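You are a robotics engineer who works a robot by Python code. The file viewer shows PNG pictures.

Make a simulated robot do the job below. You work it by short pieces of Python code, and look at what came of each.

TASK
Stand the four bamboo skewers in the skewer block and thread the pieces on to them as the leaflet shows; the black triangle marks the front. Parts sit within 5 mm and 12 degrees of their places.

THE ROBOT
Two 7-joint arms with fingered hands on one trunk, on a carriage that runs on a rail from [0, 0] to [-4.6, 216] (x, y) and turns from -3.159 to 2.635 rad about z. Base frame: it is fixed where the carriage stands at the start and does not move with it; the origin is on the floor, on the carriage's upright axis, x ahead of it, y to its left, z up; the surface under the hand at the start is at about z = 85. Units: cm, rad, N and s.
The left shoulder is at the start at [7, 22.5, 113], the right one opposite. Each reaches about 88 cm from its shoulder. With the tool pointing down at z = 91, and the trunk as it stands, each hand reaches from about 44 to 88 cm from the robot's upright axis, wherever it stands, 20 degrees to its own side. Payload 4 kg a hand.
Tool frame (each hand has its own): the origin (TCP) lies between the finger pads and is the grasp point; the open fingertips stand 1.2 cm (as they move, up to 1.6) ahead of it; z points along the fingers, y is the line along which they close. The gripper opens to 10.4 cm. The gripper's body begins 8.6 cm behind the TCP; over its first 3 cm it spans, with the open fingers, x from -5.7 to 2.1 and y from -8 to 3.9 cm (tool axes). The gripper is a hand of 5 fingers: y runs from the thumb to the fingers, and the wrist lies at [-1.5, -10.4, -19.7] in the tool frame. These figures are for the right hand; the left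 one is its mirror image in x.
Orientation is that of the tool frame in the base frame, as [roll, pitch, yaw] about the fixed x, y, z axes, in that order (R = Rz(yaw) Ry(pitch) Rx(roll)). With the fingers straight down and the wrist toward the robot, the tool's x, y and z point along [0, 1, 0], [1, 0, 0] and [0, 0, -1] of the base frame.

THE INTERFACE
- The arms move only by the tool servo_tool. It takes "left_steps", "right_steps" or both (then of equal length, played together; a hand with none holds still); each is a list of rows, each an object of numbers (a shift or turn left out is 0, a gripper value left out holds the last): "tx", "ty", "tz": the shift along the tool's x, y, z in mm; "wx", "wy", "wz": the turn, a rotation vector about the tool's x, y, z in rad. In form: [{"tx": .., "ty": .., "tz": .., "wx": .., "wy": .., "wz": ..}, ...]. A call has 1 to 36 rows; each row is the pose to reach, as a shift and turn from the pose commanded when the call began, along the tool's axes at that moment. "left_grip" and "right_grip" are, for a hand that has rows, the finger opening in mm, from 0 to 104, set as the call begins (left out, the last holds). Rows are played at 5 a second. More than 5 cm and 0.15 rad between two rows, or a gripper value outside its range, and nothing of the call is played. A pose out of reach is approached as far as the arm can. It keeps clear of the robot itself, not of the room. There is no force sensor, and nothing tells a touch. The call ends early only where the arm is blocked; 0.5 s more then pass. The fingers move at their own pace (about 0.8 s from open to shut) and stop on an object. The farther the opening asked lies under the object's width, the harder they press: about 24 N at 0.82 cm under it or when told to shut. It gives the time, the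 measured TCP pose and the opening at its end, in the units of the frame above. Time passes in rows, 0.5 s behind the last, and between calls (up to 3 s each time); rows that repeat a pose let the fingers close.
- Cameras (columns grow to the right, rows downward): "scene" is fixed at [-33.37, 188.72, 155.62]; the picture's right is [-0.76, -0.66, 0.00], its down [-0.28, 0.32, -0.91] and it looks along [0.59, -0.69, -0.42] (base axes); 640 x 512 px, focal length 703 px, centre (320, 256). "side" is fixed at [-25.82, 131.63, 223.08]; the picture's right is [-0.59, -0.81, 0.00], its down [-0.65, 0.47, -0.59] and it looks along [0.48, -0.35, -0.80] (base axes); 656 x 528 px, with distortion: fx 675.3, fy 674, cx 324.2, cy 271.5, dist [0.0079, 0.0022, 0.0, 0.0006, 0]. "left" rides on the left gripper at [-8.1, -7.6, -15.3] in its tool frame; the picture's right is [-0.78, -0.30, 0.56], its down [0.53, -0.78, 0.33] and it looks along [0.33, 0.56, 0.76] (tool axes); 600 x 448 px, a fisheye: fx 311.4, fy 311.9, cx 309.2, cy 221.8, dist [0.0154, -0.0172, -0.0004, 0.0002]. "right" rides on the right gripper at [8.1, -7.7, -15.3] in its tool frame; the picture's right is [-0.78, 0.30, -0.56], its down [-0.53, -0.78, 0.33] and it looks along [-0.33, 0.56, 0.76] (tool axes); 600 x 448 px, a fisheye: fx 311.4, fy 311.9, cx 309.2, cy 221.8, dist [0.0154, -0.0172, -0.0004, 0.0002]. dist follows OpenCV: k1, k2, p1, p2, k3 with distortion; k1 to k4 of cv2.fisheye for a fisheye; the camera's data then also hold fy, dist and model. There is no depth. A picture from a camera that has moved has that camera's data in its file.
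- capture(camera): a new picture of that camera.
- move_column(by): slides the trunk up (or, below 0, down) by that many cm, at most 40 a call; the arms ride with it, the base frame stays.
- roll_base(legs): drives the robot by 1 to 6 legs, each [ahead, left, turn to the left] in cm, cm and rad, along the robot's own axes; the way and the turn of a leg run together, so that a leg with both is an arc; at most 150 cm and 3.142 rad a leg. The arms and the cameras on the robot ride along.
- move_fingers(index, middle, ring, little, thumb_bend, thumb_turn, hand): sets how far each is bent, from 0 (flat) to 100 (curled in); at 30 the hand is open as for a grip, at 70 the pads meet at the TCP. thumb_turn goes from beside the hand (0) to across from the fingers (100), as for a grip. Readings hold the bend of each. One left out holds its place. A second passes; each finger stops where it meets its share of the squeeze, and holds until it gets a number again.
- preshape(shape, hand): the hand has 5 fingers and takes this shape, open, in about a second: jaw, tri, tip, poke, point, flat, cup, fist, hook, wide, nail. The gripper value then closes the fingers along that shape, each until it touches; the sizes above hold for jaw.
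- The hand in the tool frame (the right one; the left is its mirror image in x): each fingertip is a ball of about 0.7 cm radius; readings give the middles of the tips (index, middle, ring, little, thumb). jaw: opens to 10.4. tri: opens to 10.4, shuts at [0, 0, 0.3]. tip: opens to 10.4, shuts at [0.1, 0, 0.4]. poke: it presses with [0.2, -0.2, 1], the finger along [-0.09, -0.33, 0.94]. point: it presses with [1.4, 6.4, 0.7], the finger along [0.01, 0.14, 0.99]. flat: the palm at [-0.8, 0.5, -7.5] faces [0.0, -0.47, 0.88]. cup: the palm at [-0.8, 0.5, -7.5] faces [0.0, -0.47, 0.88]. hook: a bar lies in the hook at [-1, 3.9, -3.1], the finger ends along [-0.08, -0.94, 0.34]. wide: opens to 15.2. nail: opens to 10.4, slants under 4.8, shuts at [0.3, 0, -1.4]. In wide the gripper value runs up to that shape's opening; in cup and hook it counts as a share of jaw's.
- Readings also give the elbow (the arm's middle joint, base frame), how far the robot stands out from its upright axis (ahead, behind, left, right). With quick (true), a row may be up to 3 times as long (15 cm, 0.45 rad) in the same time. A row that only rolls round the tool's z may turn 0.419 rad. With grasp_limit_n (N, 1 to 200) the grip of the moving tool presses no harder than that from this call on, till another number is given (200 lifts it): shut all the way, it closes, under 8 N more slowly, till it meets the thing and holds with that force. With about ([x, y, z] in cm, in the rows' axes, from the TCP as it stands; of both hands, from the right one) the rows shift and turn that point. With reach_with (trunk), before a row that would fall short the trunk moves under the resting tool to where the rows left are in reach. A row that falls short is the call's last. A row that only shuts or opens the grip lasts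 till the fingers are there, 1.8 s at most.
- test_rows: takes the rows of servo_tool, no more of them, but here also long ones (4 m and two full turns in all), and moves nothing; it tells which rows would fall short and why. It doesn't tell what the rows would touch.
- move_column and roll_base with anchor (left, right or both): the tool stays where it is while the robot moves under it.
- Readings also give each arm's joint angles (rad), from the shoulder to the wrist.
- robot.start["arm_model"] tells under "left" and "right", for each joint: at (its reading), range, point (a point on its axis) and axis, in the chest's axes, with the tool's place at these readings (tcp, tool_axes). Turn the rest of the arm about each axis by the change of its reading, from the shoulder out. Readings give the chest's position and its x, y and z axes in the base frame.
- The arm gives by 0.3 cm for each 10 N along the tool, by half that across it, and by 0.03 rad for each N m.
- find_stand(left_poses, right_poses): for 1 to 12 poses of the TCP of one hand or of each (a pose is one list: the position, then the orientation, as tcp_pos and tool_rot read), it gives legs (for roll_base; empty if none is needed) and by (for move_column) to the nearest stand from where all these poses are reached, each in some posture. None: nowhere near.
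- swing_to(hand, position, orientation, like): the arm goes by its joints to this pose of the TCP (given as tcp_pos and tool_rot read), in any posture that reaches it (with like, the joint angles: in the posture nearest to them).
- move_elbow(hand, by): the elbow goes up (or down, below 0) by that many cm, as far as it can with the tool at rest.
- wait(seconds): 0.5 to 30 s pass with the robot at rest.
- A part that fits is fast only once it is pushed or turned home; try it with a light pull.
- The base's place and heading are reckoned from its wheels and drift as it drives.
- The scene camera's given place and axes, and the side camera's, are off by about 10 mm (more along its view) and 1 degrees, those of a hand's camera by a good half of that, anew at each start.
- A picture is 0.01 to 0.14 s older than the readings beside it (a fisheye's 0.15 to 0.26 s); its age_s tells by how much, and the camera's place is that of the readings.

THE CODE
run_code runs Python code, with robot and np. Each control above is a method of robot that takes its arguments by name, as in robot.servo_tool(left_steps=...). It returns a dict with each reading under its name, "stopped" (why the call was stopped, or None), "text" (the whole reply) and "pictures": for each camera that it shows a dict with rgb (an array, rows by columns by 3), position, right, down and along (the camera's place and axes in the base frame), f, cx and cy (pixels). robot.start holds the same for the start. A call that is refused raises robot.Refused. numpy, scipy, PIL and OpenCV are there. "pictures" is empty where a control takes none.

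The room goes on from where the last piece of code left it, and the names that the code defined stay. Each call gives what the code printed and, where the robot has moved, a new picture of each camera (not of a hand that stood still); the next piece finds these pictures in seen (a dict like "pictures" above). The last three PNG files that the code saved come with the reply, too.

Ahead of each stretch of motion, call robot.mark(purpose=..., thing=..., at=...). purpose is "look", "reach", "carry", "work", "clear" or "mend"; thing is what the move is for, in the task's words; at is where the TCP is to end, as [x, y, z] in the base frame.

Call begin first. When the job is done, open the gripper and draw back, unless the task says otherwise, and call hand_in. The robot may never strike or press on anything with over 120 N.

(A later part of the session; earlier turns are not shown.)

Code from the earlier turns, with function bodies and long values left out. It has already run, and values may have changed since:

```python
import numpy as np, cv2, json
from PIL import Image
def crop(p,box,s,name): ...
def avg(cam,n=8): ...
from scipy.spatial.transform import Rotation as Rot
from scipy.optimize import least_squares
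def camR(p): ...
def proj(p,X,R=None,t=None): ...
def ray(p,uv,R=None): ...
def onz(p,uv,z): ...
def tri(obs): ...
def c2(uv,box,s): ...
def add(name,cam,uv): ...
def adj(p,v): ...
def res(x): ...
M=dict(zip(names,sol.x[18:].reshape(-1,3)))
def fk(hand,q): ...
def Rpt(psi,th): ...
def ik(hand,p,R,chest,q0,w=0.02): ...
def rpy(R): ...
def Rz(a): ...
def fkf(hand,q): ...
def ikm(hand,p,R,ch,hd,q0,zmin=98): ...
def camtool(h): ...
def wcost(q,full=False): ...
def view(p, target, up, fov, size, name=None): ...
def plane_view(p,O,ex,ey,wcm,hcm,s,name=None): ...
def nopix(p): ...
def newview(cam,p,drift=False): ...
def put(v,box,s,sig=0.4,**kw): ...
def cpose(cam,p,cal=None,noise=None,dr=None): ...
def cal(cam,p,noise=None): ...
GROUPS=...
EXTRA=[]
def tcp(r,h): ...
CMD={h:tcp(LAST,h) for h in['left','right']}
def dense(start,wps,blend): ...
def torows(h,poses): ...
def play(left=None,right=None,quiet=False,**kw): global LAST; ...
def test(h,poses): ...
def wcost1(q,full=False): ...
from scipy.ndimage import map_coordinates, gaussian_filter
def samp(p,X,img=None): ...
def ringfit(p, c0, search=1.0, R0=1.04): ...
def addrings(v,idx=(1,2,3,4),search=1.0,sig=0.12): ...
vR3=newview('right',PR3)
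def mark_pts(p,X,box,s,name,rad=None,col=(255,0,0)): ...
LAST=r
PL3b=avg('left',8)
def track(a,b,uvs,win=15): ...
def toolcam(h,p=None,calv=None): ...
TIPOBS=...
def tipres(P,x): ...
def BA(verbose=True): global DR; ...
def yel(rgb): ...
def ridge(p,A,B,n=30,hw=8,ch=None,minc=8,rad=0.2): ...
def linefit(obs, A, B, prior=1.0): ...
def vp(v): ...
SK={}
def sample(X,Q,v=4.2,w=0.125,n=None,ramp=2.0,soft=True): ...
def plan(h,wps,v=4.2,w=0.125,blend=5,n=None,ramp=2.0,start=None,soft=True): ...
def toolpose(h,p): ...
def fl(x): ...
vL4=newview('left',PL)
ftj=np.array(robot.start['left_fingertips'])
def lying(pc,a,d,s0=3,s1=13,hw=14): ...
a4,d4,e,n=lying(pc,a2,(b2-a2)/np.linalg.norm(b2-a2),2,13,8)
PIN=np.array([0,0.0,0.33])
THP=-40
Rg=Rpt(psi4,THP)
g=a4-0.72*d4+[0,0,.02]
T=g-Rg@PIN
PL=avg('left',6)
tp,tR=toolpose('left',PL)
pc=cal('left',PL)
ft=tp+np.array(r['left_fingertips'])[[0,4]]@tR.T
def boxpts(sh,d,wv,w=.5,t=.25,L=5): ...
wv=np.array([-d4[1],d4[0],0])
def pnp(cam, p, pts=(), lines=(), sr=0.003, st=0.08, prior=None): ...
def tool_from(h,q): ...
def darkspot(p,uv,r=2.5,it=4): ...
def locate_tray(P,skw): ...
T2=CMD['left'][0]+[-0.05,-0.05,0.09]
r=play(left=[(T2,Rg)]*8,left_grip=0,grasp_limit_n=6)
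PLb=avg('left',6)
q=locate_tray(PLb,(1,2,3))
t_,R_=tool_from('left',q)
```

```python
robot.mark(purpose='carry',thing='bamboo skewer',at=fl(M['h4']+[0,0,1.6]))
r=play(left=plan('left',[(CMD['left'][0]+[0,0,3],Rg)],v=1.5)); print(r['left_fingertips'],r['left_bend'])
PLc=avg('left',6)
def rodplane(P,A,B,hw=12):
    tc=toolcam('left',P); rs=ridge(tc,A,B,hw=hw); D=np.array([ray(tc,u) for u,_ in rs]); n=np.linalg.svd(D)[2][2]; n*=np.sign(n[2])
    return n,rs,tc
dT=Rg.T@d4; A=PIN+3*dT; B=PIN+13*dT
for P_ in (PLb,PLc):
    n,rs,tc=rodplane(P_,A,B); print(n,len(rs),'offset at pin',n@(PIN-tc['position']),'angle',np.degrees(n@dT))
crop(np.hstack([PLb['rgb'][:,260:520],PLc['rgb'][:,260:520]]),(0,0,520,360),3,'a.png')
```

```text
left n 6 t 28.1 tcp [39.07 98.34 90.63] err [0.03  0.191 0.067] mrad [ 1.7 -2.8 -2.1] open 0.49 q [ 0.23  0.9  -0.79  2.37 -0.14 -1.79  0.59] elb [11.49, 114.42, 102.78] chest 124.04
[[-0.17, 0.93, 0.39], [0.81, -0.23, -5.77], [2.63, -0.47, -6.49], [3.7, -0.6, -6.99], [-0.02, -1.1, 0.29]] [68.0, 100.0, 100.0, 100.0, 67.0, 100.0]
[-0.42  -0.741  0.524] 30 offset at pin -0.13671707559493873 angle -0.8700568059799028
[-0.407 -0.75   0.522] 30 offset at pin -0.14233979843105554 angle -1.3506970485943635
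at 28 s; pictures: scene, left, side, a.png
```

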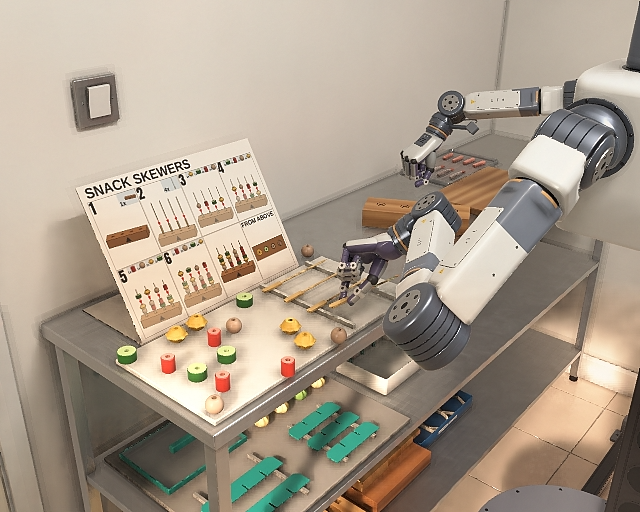

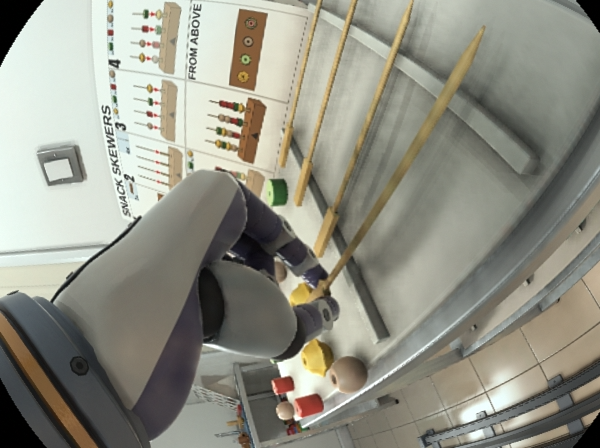

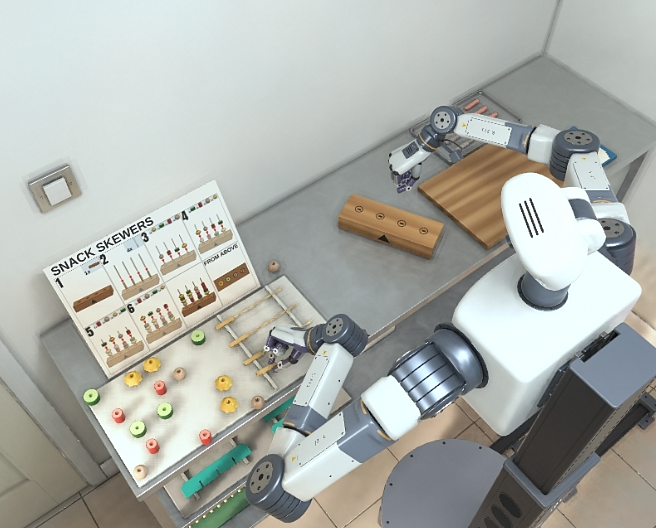

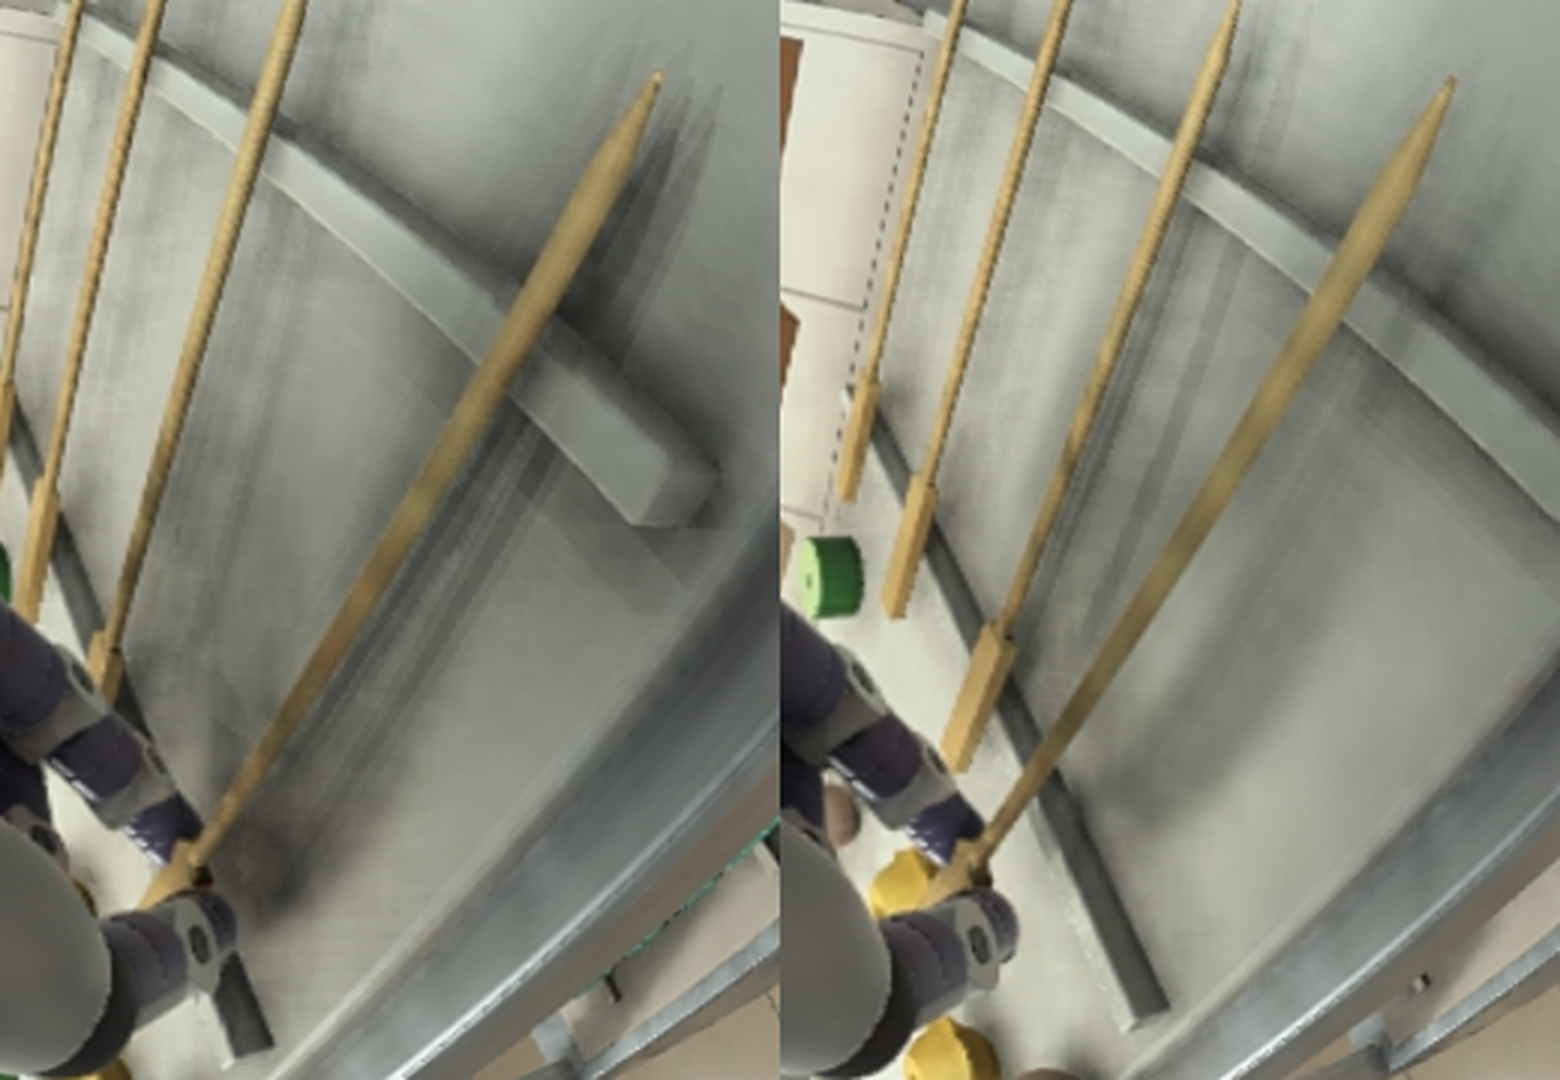

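```python
H=np.array([M[f'h{i}'] for i in range(1,5)]); U=(H[0]-H[3]); U[2]=0; U/=np.linalg.norm(U); N=np.array([-U[1],U[0],0]); PSI=np.degrees(np.arctan2(U[1],U[0])); Z=np.array([0,0,1.])
Rp=Rpt(PSI,90+THP); Tp=H[3]+(4.3+1.5)*Z-Rp@PIN
pL=plan('left',[(CMD['left'][0]+[1,-6,5],Rpt(3,-28)),(Tp+10*N+2.5*Z,Rp),(Tp,Rp)],blend=6); test('left',pL)
```

```text
19 every row is in reach
left fingertips at the last pose, as now bent (base frame): [[49.6, 45.9, 95.6], [46.0, 50.0, 98.9], [44.9, 51.4, 98.0], [44.3, 52.3, 97.5], [47.7, 45.1, 95.6]]
at 28 s; pictures: scene, side
```

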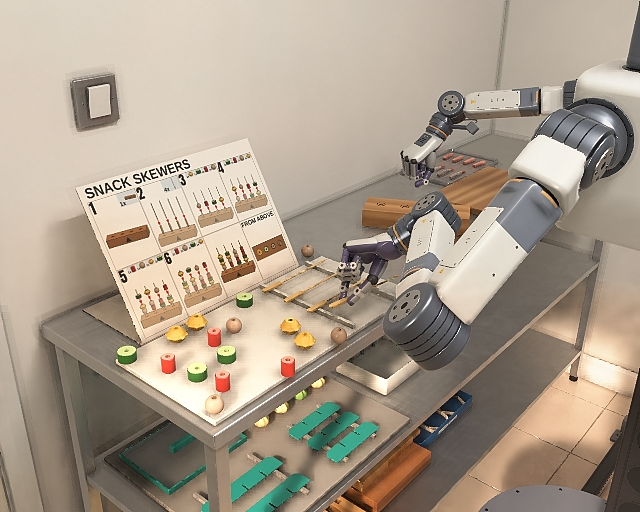

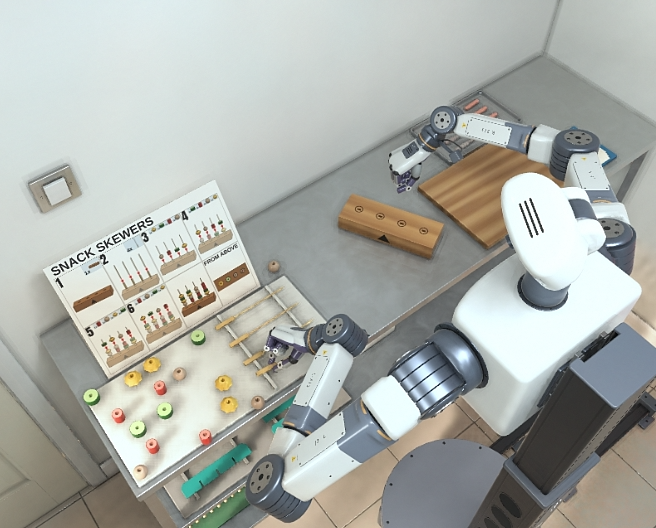

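```python
r=play(left=pL); print(r['left_fingertips'])
PL=avg('left',6); PR=avg('right',6)
n,rs,tc=rodplane(PL,A,B,hw=25); print(n,len(rs),'offset at pin',n@(PIN-tc['position']),'angle',np.degrees(n@dT))
crop(PL,(0,0,600,448),2.2,'a.png'); crop(PR,(20,0,240,200),6,'b.png')
```

```text
left n 19 t 32.5 tcp [48.56 45.84 95.9 ] err [-0.067  0.083  0.018] mrad [-4.7  1.5 -2.8] open 0.56 q [ 0.64 -0.06 -1.25  1.73 -0.27 -1.42  2.14] elb [26.26, 85.07, 97.26] chest 124.06
[[-0.17, 0.93, 0.39], [0.81, -0.23, -5.77], [2.63, -0.47, -6.49], [3.7, -0.6, -6.99], [-0.13, -1.08, 0.24]]
[-0.442 -0.726  0.528] 30 offset at pin -0.14870106475619801 angle -0.047572418722663774
at 32 s; pictures: scene, left, side, a.png, b.png
```

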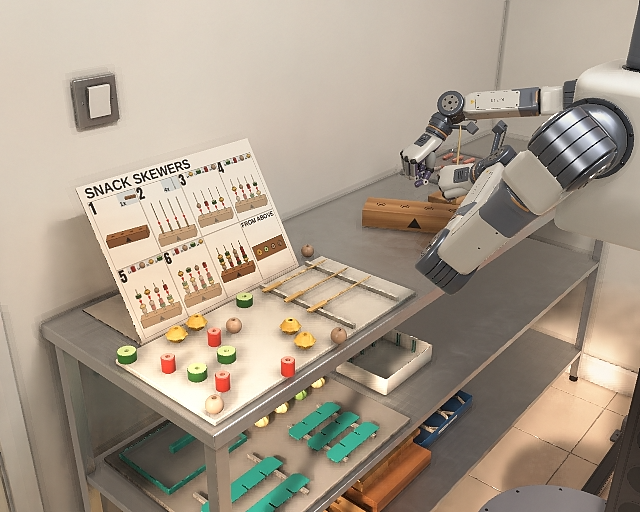

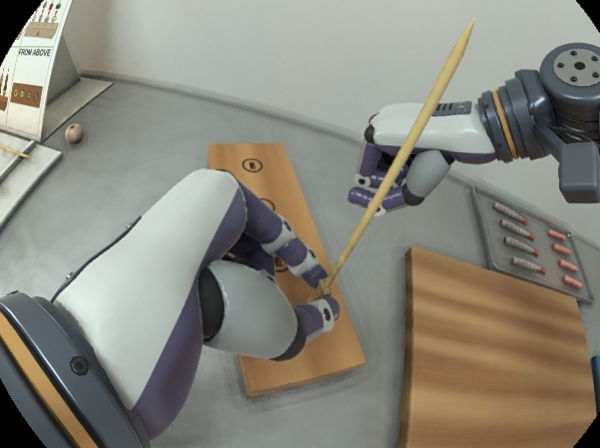

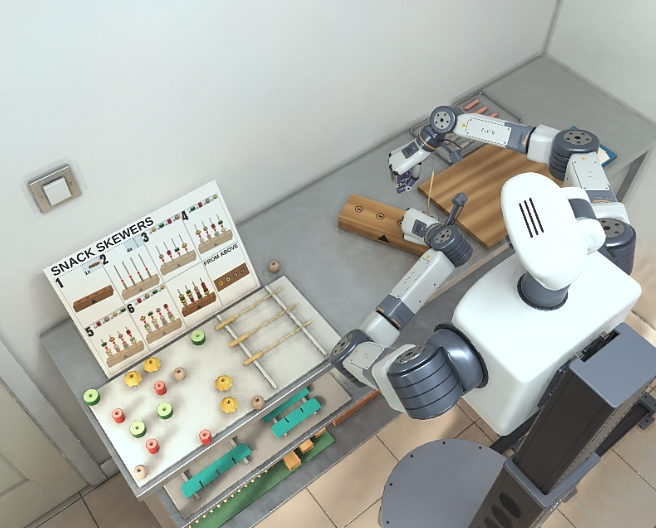

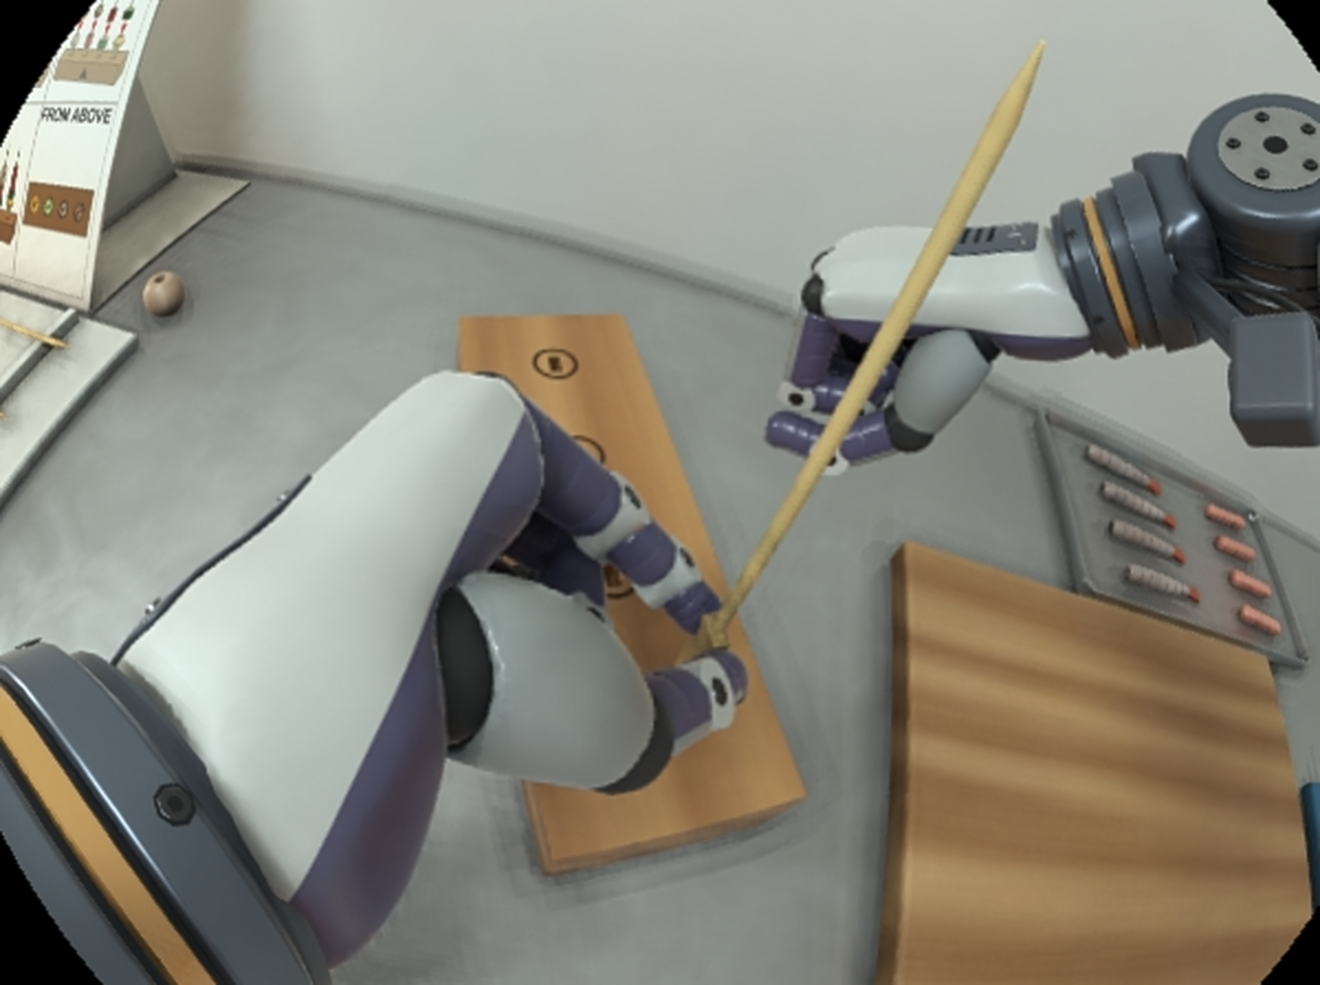

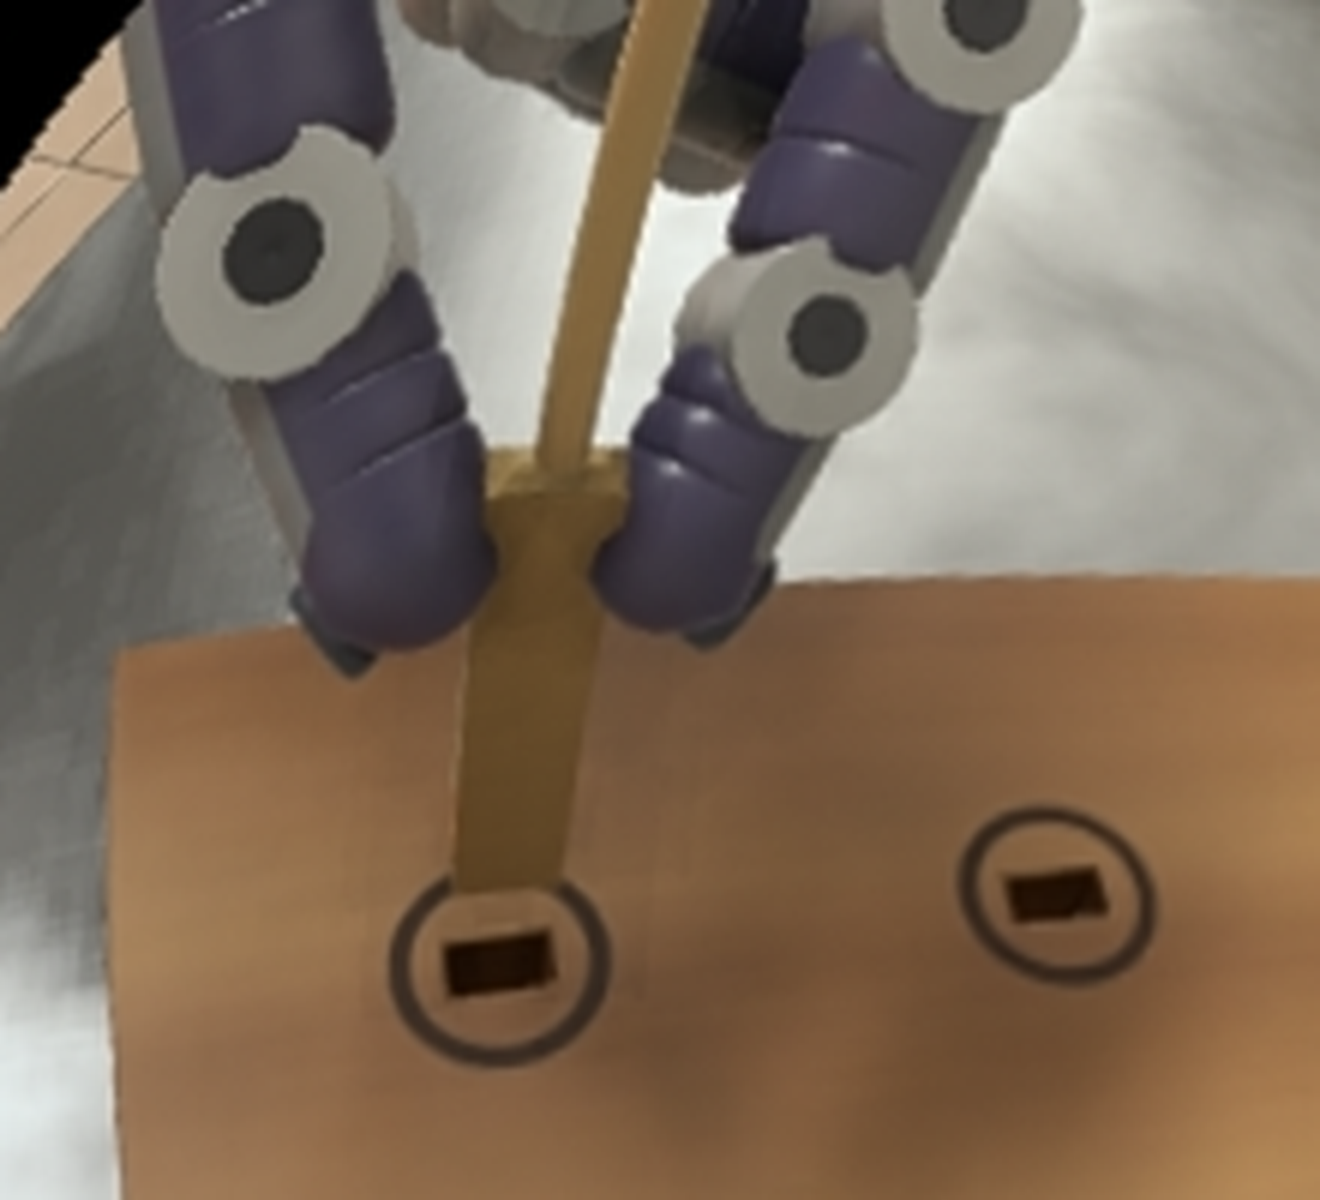

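```python
def edgepts(p,A,B,n=12,hw=3,ming=4,mask=None,img=None,sign=0):
    im=p['rgb'].astype(float) if img is None else img
    if im.ndim==2: im=im[...,None]
    ts=np.linspace(0,1,n); X=A+ts[:,None]*(B-A); uv=proj(p,X); d=proj(p,X+0.01*(B-A))-uv; d/=np.linalg.norm(d,axis=1)[:,None]; nn=np.c_[-d[:,1],d[:,0]]
    s=np.arange(-hw-1,hw+1.01,.25); out=[]
    for u,m,dd in zip(uv,nn,d):
        if not(hw+2<u[0]<im.shape[1]-hw-2 and hw+2<u[1]<im.shape[0]-hw-2): continue
        if mask is not None and mask[int(u[1]),int(u[0])]: continue
        yy=u[1]+np.array([-1,0,1])[:,None]*dd[1]+s*m[1]; xx=u[0]+np.array([-1,0,1])[:,None]*dd[0]+s*m[0]
        I=np.stack([map_coordinates(im[...,k],[yy,xx],order=1).mean(0) for k in range(im.shape[2])],1)
        G=(I[6:]-I[:-6])/1.5; G=np.linalg.norm(G,axis=1) if sign==0 else np.clip(sign*G[:,0],0,None); sc=s[3:-3]; i=np.argmax(G)
        if G[i]<ming or i<2 or i>len(G)-3: continue
        w=np.clip(G-0.5*G[i],0,None)*(abs(sc-sc[i])<1.6); out.append((u+m*(w*sc).sum()/w.sum(),G[i]))
    return out
pR_=cal('right',PR,vR3['noise'])
Cb=H.mean(0)
for nm_,A_,B_,ax in(('front',Cb+4.5*N-6*U,Cb+4.5*N+12*U,N),('back',Cb-4.5*N-12*U,Cb-4.5*N+11*U,N),('near',Cb-13*U-4*N,Cb-13*U+4*N,U),('far',Cb+13*U-4*N,Cb+13*U+4*N,U)):
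    e=edgepts(vp(vR3),A_,B_,20,4); o=np.array([(onz(vp(vR3),u,Cb[2])-Cb)@ax for u,_ in e]); print(nm_,len(o),np.median(o),o[[0,-1]])
LMASK=np.zeros((448,600),np.uint8)
cv2.fillPoly(LMASK,[np.array([[0,285],[50,288],[135,210],[195,162],[235,165],[296,218],[335,270],[350,300],[345,335],[300,368],[262,368],[210,355],[160,448],[0,448]])],1)
def blockpt(u,n,z=0): return Cb+u*U+n*N+z*Z
def locate_block(cam,P,rings=(1,2,3,4),edges=True,prior=None,mask=None,verbose=False,far=True):
    q=cal(cam,P) if prior is None else dict(prior,rgb=P['rgb']); base=q
    for it,hw in enumerate((5,2.5)):
        pts=[]; ln=[]
        for i in rings:
            u=proj(q,M[f'h{i}'])[0]
            if not(15<u[0]<585 and 15<u[1]<433) or (mask is not None and mask[int(u[1]),int(u[0])]): continue
            try: c,rr,e,n=ringfit(q,M[f'h{i}'],.32 if it==0 else 0)
            except Exception: continue
            if verbose and it: print('   ring',i,c-M[f'h{i}'],round(rr,3),round(e,3),n)
            if n>=36 and e<0.03 and abs(rr-1.02)<.03: pts.append((M[f'h{i}'],proj(q,c)[0],0.12 if n>55 else .25))
        if edges:
            for A_,B_ in(((-12.5,4.5),(0,4.5)),((0,4.5),(12.5,4.5)),((-12.5,-4.5),(0,-4.5)),((0,-4.5),(12.5,-4.5)),((-13,-4),(-13,4)),((13,-4),(13,4))):
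                A_,B_=blockpt(*A_),blockpt(*B_); mid=(A_+B_)/2; out=N*np.sign((mid-Cb)@N) if abs((mid-Cb)@N)>4 else U*np.sign((mid-Cb)@U)
                if (q['position']-mid)@out>0: continue   # only silhouette edges
                e=edgepts(q,A_,B_,14,hw,8,mask); ln.append((A_,B_,e))
        q=pnp(cam,P,pts,ln,prior=base)
    if verbose: print('  ',cam,q['dx']*[1e3,1e3,1e3,1,1,1],round(q['cost'],2),len(pts),[len(l[2]) for l in ln])
    return q
qR=locate_block('right',PR,edges=False,prior=vp(vR3),verbose=True)
qL=locate_block('left',PL,mask=LMASK,verbose=True)
crop(PL,(0,60,150,200),7,'a.png'); crop(PL,(190,130,380,410),4.5,'b.png')
```

```text
front 20 4.428865649014464 [4.427 4.462]
back 19 -4.48686347160405 [-4.479 -4.502]
near 20 -12.991496261414436 [-12.989 -12.991]
far 20 12.91130395745977 [12.907 12.928]
   ring 1 [0.002 0.001 0.   ] 1.018 0.007 71
   ring 2 [-0. -0.  0.] 1.015 0.005 72
   ring 3 [-0.001 -0.001  0.   ] 1.016 0.003 72
   ring 4 [0.001 0.    0.   ] 1.016 0.003 61
   right [ 0.257 -0.311 -0.432  0.046  0.021  0.011] 0.25 4 []
   ring 1 [ 0.028 -0.003  0.   ] 1.02 0.015 71
   left [-1.527 -6.529  2.517  0.001 -0.057  0.301] 9.43 1 [8, 14, 14]
at 32 s; pictures: a.png, b.png
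```

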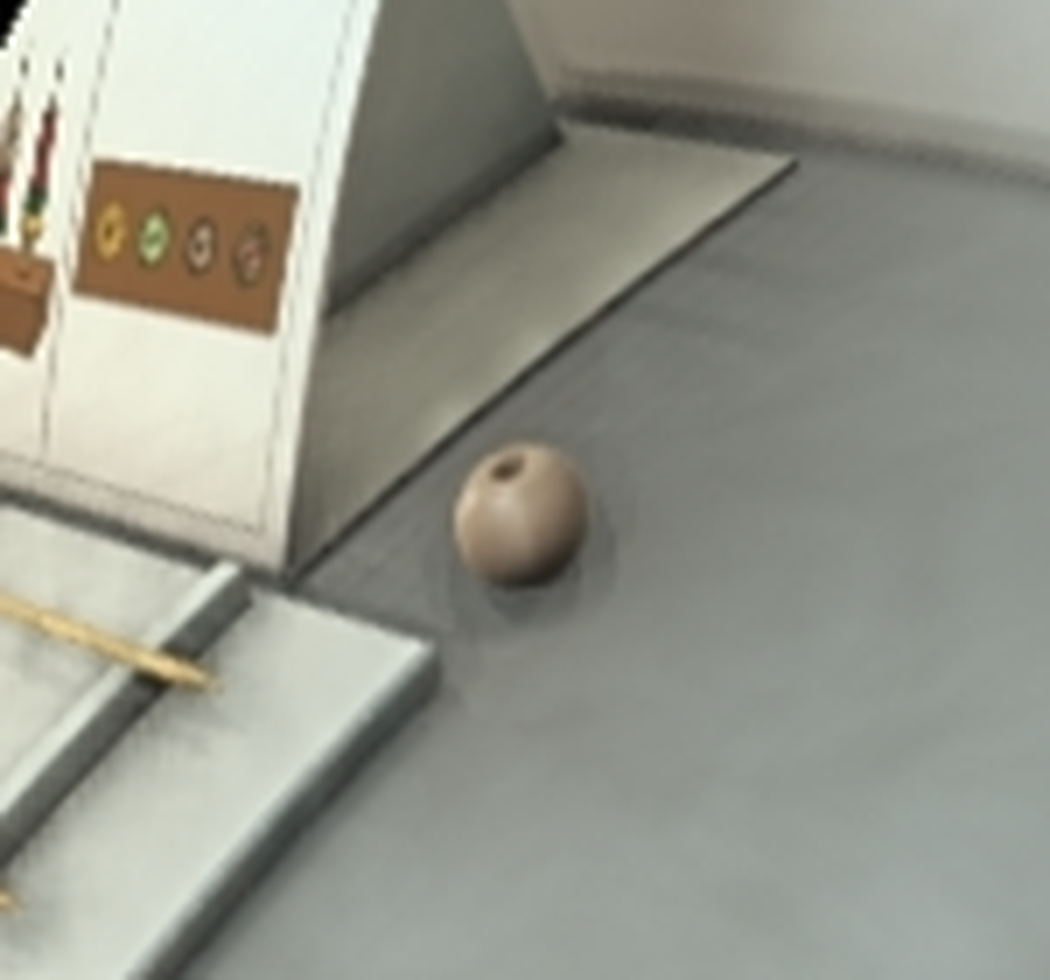

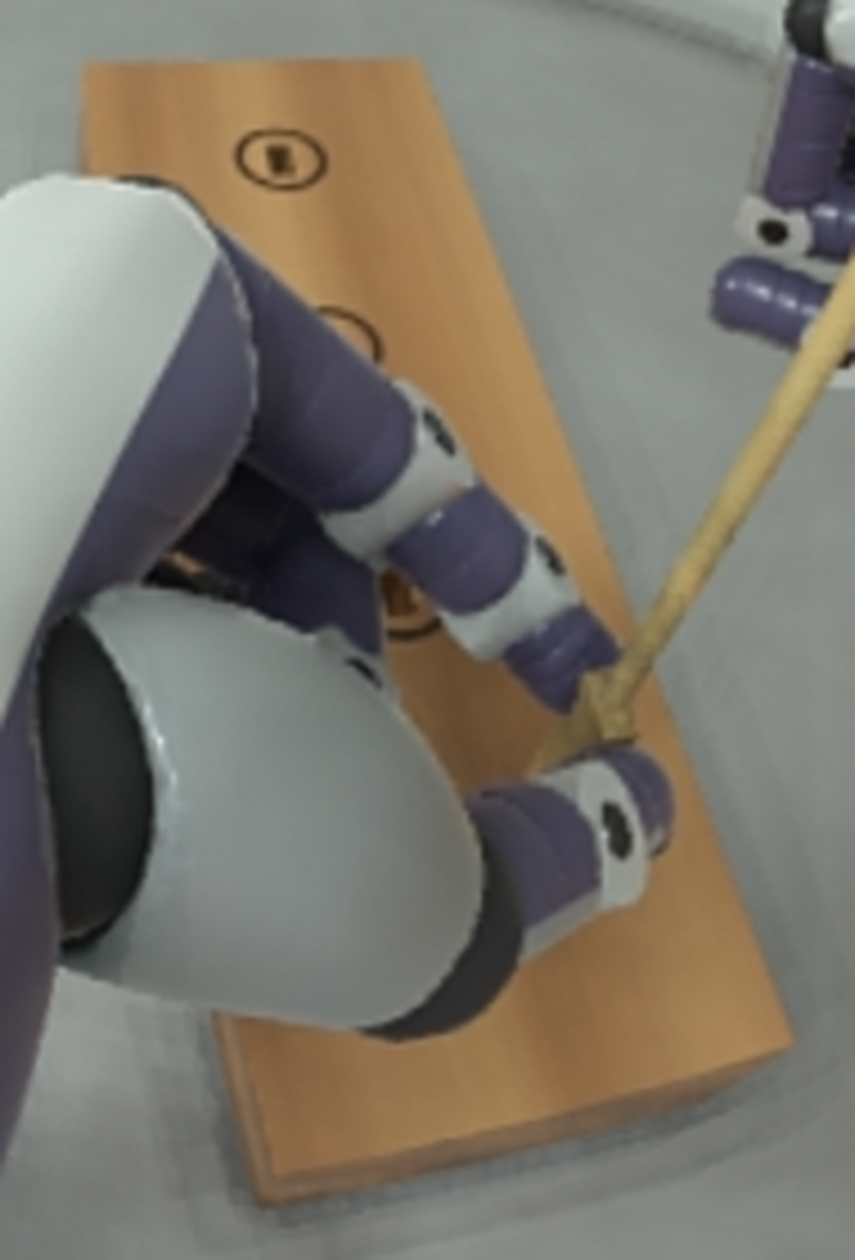

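```python
vL5=newview('left',PL)
put(vL5,(0,60),7,f1=(111,231),f2=(153,238),f3=(201,245),f4=(251,254),B4=(521,514),m3=(433,646),t1=(222,685))
put(vL5,(190,130),4.5,kFL=(83,63),kBL=(421,60),kBR=(794,1043),kFR=(275,1178),kFRb=(262,1206))
vL5['noise']=qL['dx']; addrings(vL5,(1,),.3,.15)
GROUPS[0]=['kBL','kFL','kFR','kBR']
EXTRA.append(lambda P,x:(P('h1')[2]-P('kFL')[2]-0.04)/0.03)
EXTRA.append(lambda P,x:np.array([np.linalg.norm(P('kFL')-P('kFR'))-25.97,np.linalg.norm(P('kBL')-P('kBR'))-25.97,np.linalg.norm(P('kFL')-P('kBL'))-8.97,np.linalg.norm(P('kFR')-P('kBR'))-8.97])/.04)
TIPOBS[:]=[('left',[0.02,1.99,0.36],c2((325,268),(270,230),8)),('left',[0,-2.12,0.29],c2((486,750),(270,230),8)),TIPOBS[2],
  ('left',ftj[0],c2((603,405),(240,170),10)),('left',ftj[1],c2((420,540),(240,170),10)),('left',ftj[4],c2((628,575),(290,330),10))]
Hold=H.copy()
sd=BA()
def setblock():
    global H,U,N,PSI,Cb
    H=np.array([M[f'h{i}'] for i in range(1,5)]); U=(H[0]-H[3]); U[2]=0; U/=np.linalg.norm(U); N=np.array([-U[1],U[0],0]); PSI=np.degrees(np.arctan2(U[1],U[0])); Cb=H.mean(0)-0.04*Z
setblock(); print(H-Hold,PSI)
qR=locate_block('right',PR,edges=False,prior=vp(vR3),verbose=True)
qL=locate_block('left',PL,mask=LMASK,prior=vp(vL5),verbose=True)
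print(tool_from('left',qL)[0],CMD['left'][0],tcp(LAST,'left')[0])
```

```text
ring 1 [ 0.03 -0.    0.  ] 1.02 0.015 71
scene rms 0.24 worst e1 0.64 
side rms 0.22 worst kFL 0.55 
left rms 0.25 worst kFR 0.74 [-0.8  0.3  0.3  0.   0.  -0.2]
left rms 0.18 worst t1 0.53 [-1.  -0.1  0.   0.1 -0.2  0.1]
right rms 0.22 worst t1 0.69 [-0.1  0.2  1.5  0.  -0.  -0.2]
right rms 0.22 worst m3 0.61 [-13.6 -16.   23.1  -1.5   1.    0.7]
right rms 0.39 worst m3 1.1 [ 0.9  1.5 -1.6 -0.5  0.1 -0.1]
left rms 0.26 worst t1 1.16 [-0.8  0.5  0.7  0.3  0.3 -0.5]
left rms 0.2 worst t1 0.43 [ 1.5 -2.2  0.9  0.1 -0.2  1.1]
cost 73.53886138034409 drift [0.105 0.018 0.001] tips [-1.253  0.358 -0.63   0.65   1.277  0.161  0.349  0.199  0.52   0.209
 -0.291 -0.316]
scene [-0.85  -0.342 -0.815  0.041  0.84   0.217] +- [0.097 0.098 0.102 0.272 0.264 0.262]
side [-0.386  0.029  0.384 -0.011 -0.533 -0.721] +- [0.167 0.15  0.104 0.441 0.489 0.224]
left [ 0.417 -0.023 -0.49  -0.454 -0.359  0.739] +- [0.119 0.096 0.089 0.041 0.052 0.075]
right [ 0.245 -0.047  0.467 -0.402 -0.125  0.169] +- [0.119 0.122 0.124 0.076 0.068 0.094]
[[ 0.026  0.007 -0.228]
 [ 0.016  0.022 -0.227]
 [ 0.006  0.036 -0.227]
 [-0.006  0.05  -0.227]] 29.036939727412502
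   ring 1 [0.001 0.001 0.   ] 1.018 0.007 71
   ring 2 [ 0. -0.  0.] 1.016 0.005 72
   ring 3 [-0.001 -0.001  0.   ] 1.017 0.003 72
   ring 4 [0. 0. 0.] 1.017 0.003 61
   right [ 0.363 -0.501 -0.599  0.041  0.023  0.004] 0.22 4 []
   ring 1 [ 0.012 -0.005  0.   ] 1.017 0.015 71
   left [-0.458 -0.514  0.286 -0.033 -0.009  0.032] 1.59 1 [8, 14, 14]
[48.634 45.784 95.879] [48.627 45.757 95.882] [48.56 45.84 95.9 ]
at 32 s; pictures: none, as the robot has not moved
```

```python
HW,HT,HL=0.5,0.2,5.0
def skpose(x,E0,R0): return E0+x[:3],Rot.from_rotvec(x[3:6]).as_matrix()@R0
def hedges(C,E,R,w=None,t=None):
    # visible outline edges of the handle seen from C, as (local A, local B)
    w=HW if w is None else w; t=HT if t is None else t
    c=R.T@(C-E); sy=np.sign(c[1]); out=[]
    for sx in(-1,1):
        y=-sy*t if c[0]*sx>w else sy*t
        out.append(((sx*w,y,0.35),(sx*w,y,2.9),sx,y))
    return out,sy
def fitsk(qL,qR,E0,R0=None,verbose=True,zlow=0.35,bottom=True,w=None):
    R0=np.array([U,N,Z]).T if R0 is None else R0; x=np.zeros(7); x[6]=HW
    for it,(h1,h2) in enumerate(((12,6),(4,2.5),(3,2))):
        E,R=skpose(x,E0,R0); L=[]; d=R[:,2]
        L.append((qL,np.array([0,0,7.]),np.array([0,0,18.]),ridge(qL,E+7*d,E+18*d,hw=h1*1.5),0))
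        L.append((qR,np.array([0,0,6.]),np.array([0,0,11.]),ridge(qR,E+6.5*d,E+11*d,n=16,hw=h1),0))
        eds,sy=hedges(qR['position'],E,R,x[6])
        for a_,b_,sx,y in eds:
            a_=np.array(a_); a_[2]=zlow; b_=np.array(b_); L.append((qR,a_,b_,edgepts(qR,E+R@a_,E+R@b_,12,h2,3),1))
        if bottom:
            a_,b_=np.array([-.32,sy*HT,0]),np.array([.32,sy*HT,0]); L.append((qR,a_,b_,edgepts(qR,E+R@a_,E+R@b_,7,h2,3),0))
        L=[(q,a_,b_,np.array([ray(q,u) for u,_ in o]),k) for q,a_,b_,o,k in L if len(o)>1]
        def f(x,rep=False):
            E,R=skpose(x,E0,R0); r=[x[:3]/.5,x[3:6]/.1,[(x[6]-HW)/.03]]
            for q,a_,b_,D,k in L:
                if k: a_=a_.copy(); b_=b_.copy(); a_[0]=b_[0]=np.sign(a_[0])*x[6]
                n=np.cross(E+R@a_-q['position'],E+R@b_-q['position']); n/=np.linalg.norm(n); e=D@n*311; r.append(e/.25/np.sqrt(len(D)/4))
                if rep: print('    n',len(D),'rms',np.sqrt((e**2).mean()).round(2),end='')
            return np.concatenate(r)
        s=least_squares(f,x,loss='soft_l1',x_scale=[.05]*3+[.01]*3+[.02]); x=s.x
    E,R=skpose(x,E0,R0)
    if verbose: f(x,True); print('\n  halfwidth',x[6].round(3),'sd',np.sqrt(np.diag(np.linalg.inv(s.jac.T@s.jac))).round(3))
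    return E,R
def BR(): return np.array([U,N,Z]).T
def skrep(E,R,i):
    print('  end rel slot (u,n,z)',BR().T@(E-H[i]+0.04*Z),'rot deg about u,n,z',np.degrees(Rot.from_matrix(BR().T@R).as_rotvec()).round(2))
def overlay(q,segs,box,s,name=None,col=(255,0,0)):
    box=[int(b) for b in box]
    im=np.array(Image.fromarray(q['rgb']).crop(box).resize((int((box[2]-box[0])*s),int((box[3]-box[1])*s)),Image.BICUBIC))
    for S in segs:
        S=np.array(S)
        if len(S)==2: S=S[0]+np.linspace(0,1,12)[:,None]*(S[1]-S[0])
        uv=(proj(q,S)-box[:2]+.5)*s-.5; cv2.polylines(im,[(uv*16).astype(np.int32)],False,col,1,cv2.LINE_AA,4)
    if name: Image.fromarray(im).save(name)
    return im
def sksegs(E,R):
    P=lambda *a:E+R@np.array(a); S=[]
    for z in(0,HL): S.append([P(-HW,-HT,z),P(HW,-HT,z),P(HW,HT,z),P(-HW,HT,z),P(-HW,-HT,z)])
    for a_ in(-HW,HW):
        for b_ in(-HT,HT): S.append([P(a_,b_,0),P(a_,b_,HL)])
    S.append([P(0,0,5),P(0,0,20)]); return S
def slotsegs(i): 
    c=H[i]-.04*Z; return [[c+a_*.55*U+b_*.29*N for a_,b_ in((-1,-1),(1,-1),(1,1),(-1,1),(-1,-1))]]
t_,R_=tool_from('left',qL)
E,Rs=fitsk(qL,qR,t_+R_@PIN-4.3*Z); skrep(E,Rs,3)
print('pin rel skewer',Rs.T@(t_+R_@PIN-E))
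u=proj(qR,E)[0]; i1=overlay(qR,sksegs(E,Rs)+slotsegs(3),(u[0]-40,u[1]-95,u[0]+40,u[1]+30),9)
i2=overlay(qL,sksegs(E,Rs),(290,0,500,375),3); Image.fromarray(np.hstack([i1,i2])).save('a.png')
```

```text
n 30 rms 0.27    n 7 rms 0.15    n 12 rms 0.13    n 12 rms 0.11    n 7 rms 0.21
  halfwidth 0.481 sd [0.011 0.026 0.045 0.002 0.002 0.045 0.008]
  end rel slot (u,n,z) [-0.019 -0.232  1.941] rot deg about u,n,z [ 0.33  0.22 -4.67]
pin rel skewer [-0.016  0.228  4.122]
at 32 s; pictures: a.png
```

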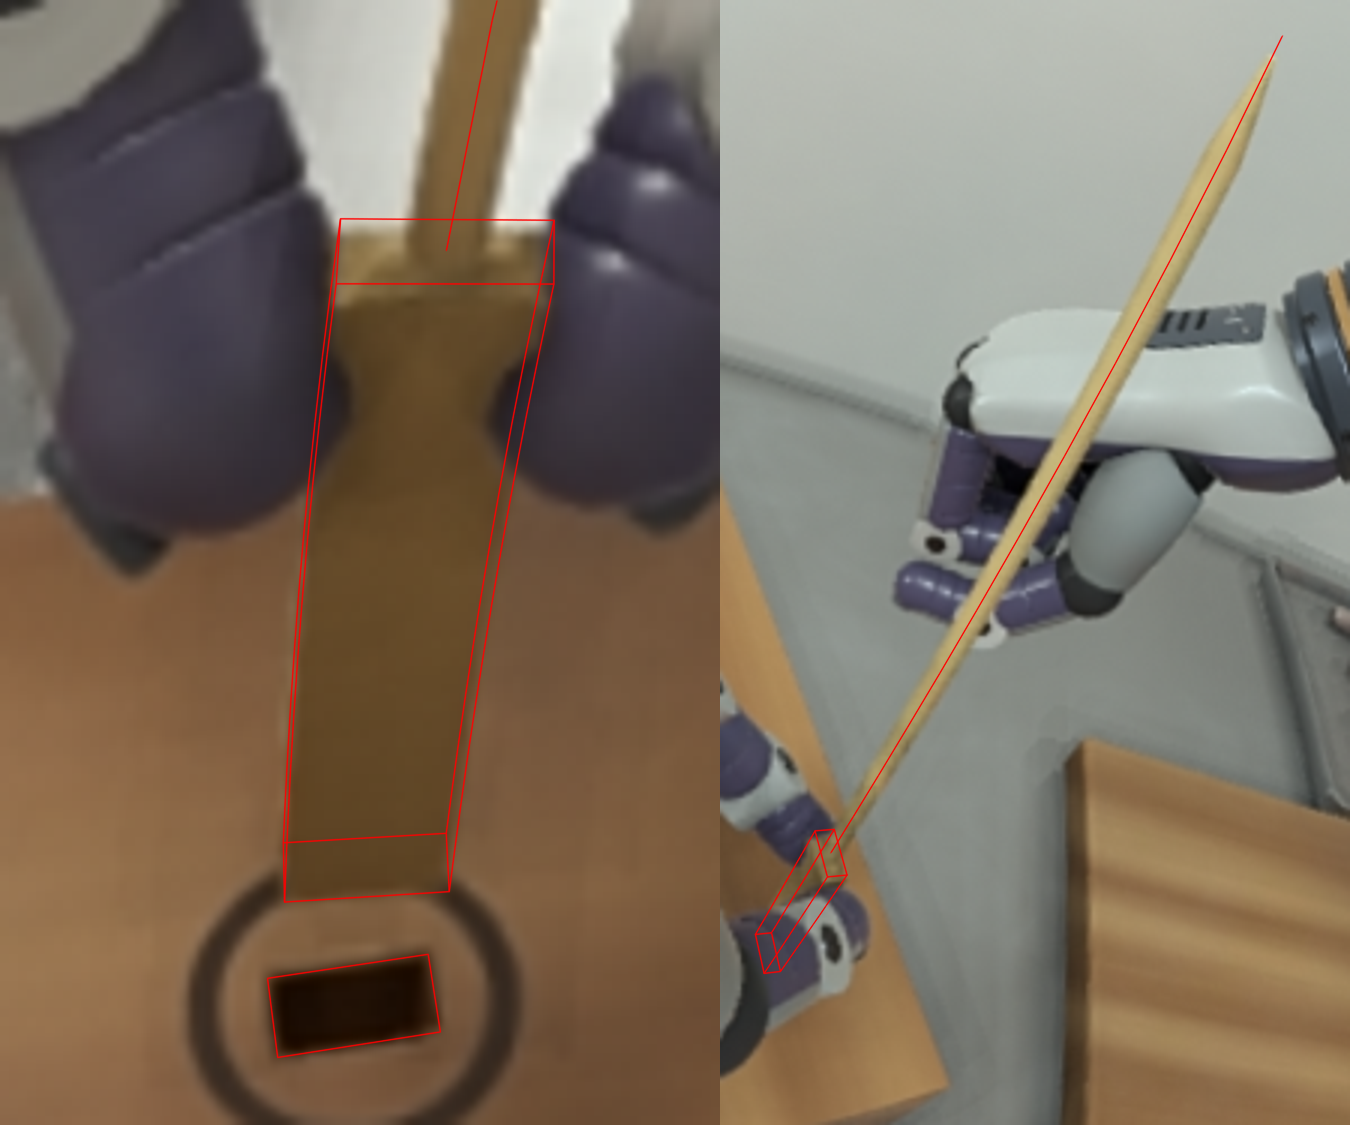

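```python
def sktarget(E,Rs,Ed,Rd):
    dR=Rd@Rs.T; T,R=CMD['left']; return Ed+dR@(T-E),dR@R
def slot(i): return H[i]-0.04*Z
def look_sk(E0,R0,i,show=True,**kw):
    global PL,PR,qL,qR
    PL=avg('left',6); PR=avg('right',6)
    qR=locate_block('right',PR,edges=False,prior=qR,rings=[k for k in(1,2,3,4)],verbose=False)
    qL=locate_block('left',PL,mask=LMASK,verbose=False)
    t_,R_=tool_from('left',qL); print('  hand by pnp - cmd',t_-CMD['left'][0],(Rot.from_matrix(R_@CMD['left'][1].T).as_rotvec()*1e3).round(1),'cost',round(qL['cost'],1),round(qR['cost'],1))
    E,Rs=fitsk(qL,qR,E0,R0,**kw); skrep(E,Rs,i); print('  pin rel skewer',Rs.T@(t_+R_@PIN-E))
    if show:
        u=proj(qR,slot(i))[0]; box=(u[0]-40,u[1]-85,u[0]+40,u[1]+30)
        Image.fromarray(np.hstack([overlay(qR,sksegs(E,Rs)+slotsegs(i),box,9),overlay(qR,[],box,9)])).save('a.png')
    return E,Rs
Rs_=Rot.from_rotvec([0,0,np.radians(0.7)]).as_matrix()@Rs
Ed=slot(3)+0.3*Z; tg=sktarget(E,Rs_,Ed,BR())
r=play(left=plan('left',[tg],v=1.0,w=.05))
E,Rs=look_sk(Ed,BR(),3)
```

```text
left n 5 t 33.8 tcp [48.43 46.13 94.08] err [-0.048  0.164 -0.158] mrad [ 1.9 -0.2 -5. ] open 0.56 q [ 0.74 -0.04 -1.4   1.69 -0.24 -1.49  2.34] elb [28.62, 85.55, 99.35] chest 124.0
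  hand by pnp - cmd [-0.1    0.037 -0.08 ] [ 0.4 -0.5 -3. ] cost 2.2 0.1
    n 25 rms 0.19    n 13 rms 0.28    n 12 rms 0.65    n 10 rms 0.74    n 7 rms 0.06
  halfwidth 0.483 sd [0.014 0.029 0.056 0.002 0.002 0.039 0.008]
  end rel slot (u,n,z) [-0.035 -0.024 -0.158] rot deg about u,n,z [-0.21  0.27 -1.37]
  pin rel skewer [-0.094  0.295  4.503]
at 34 s; pictures: scene, left, side, a.png
```

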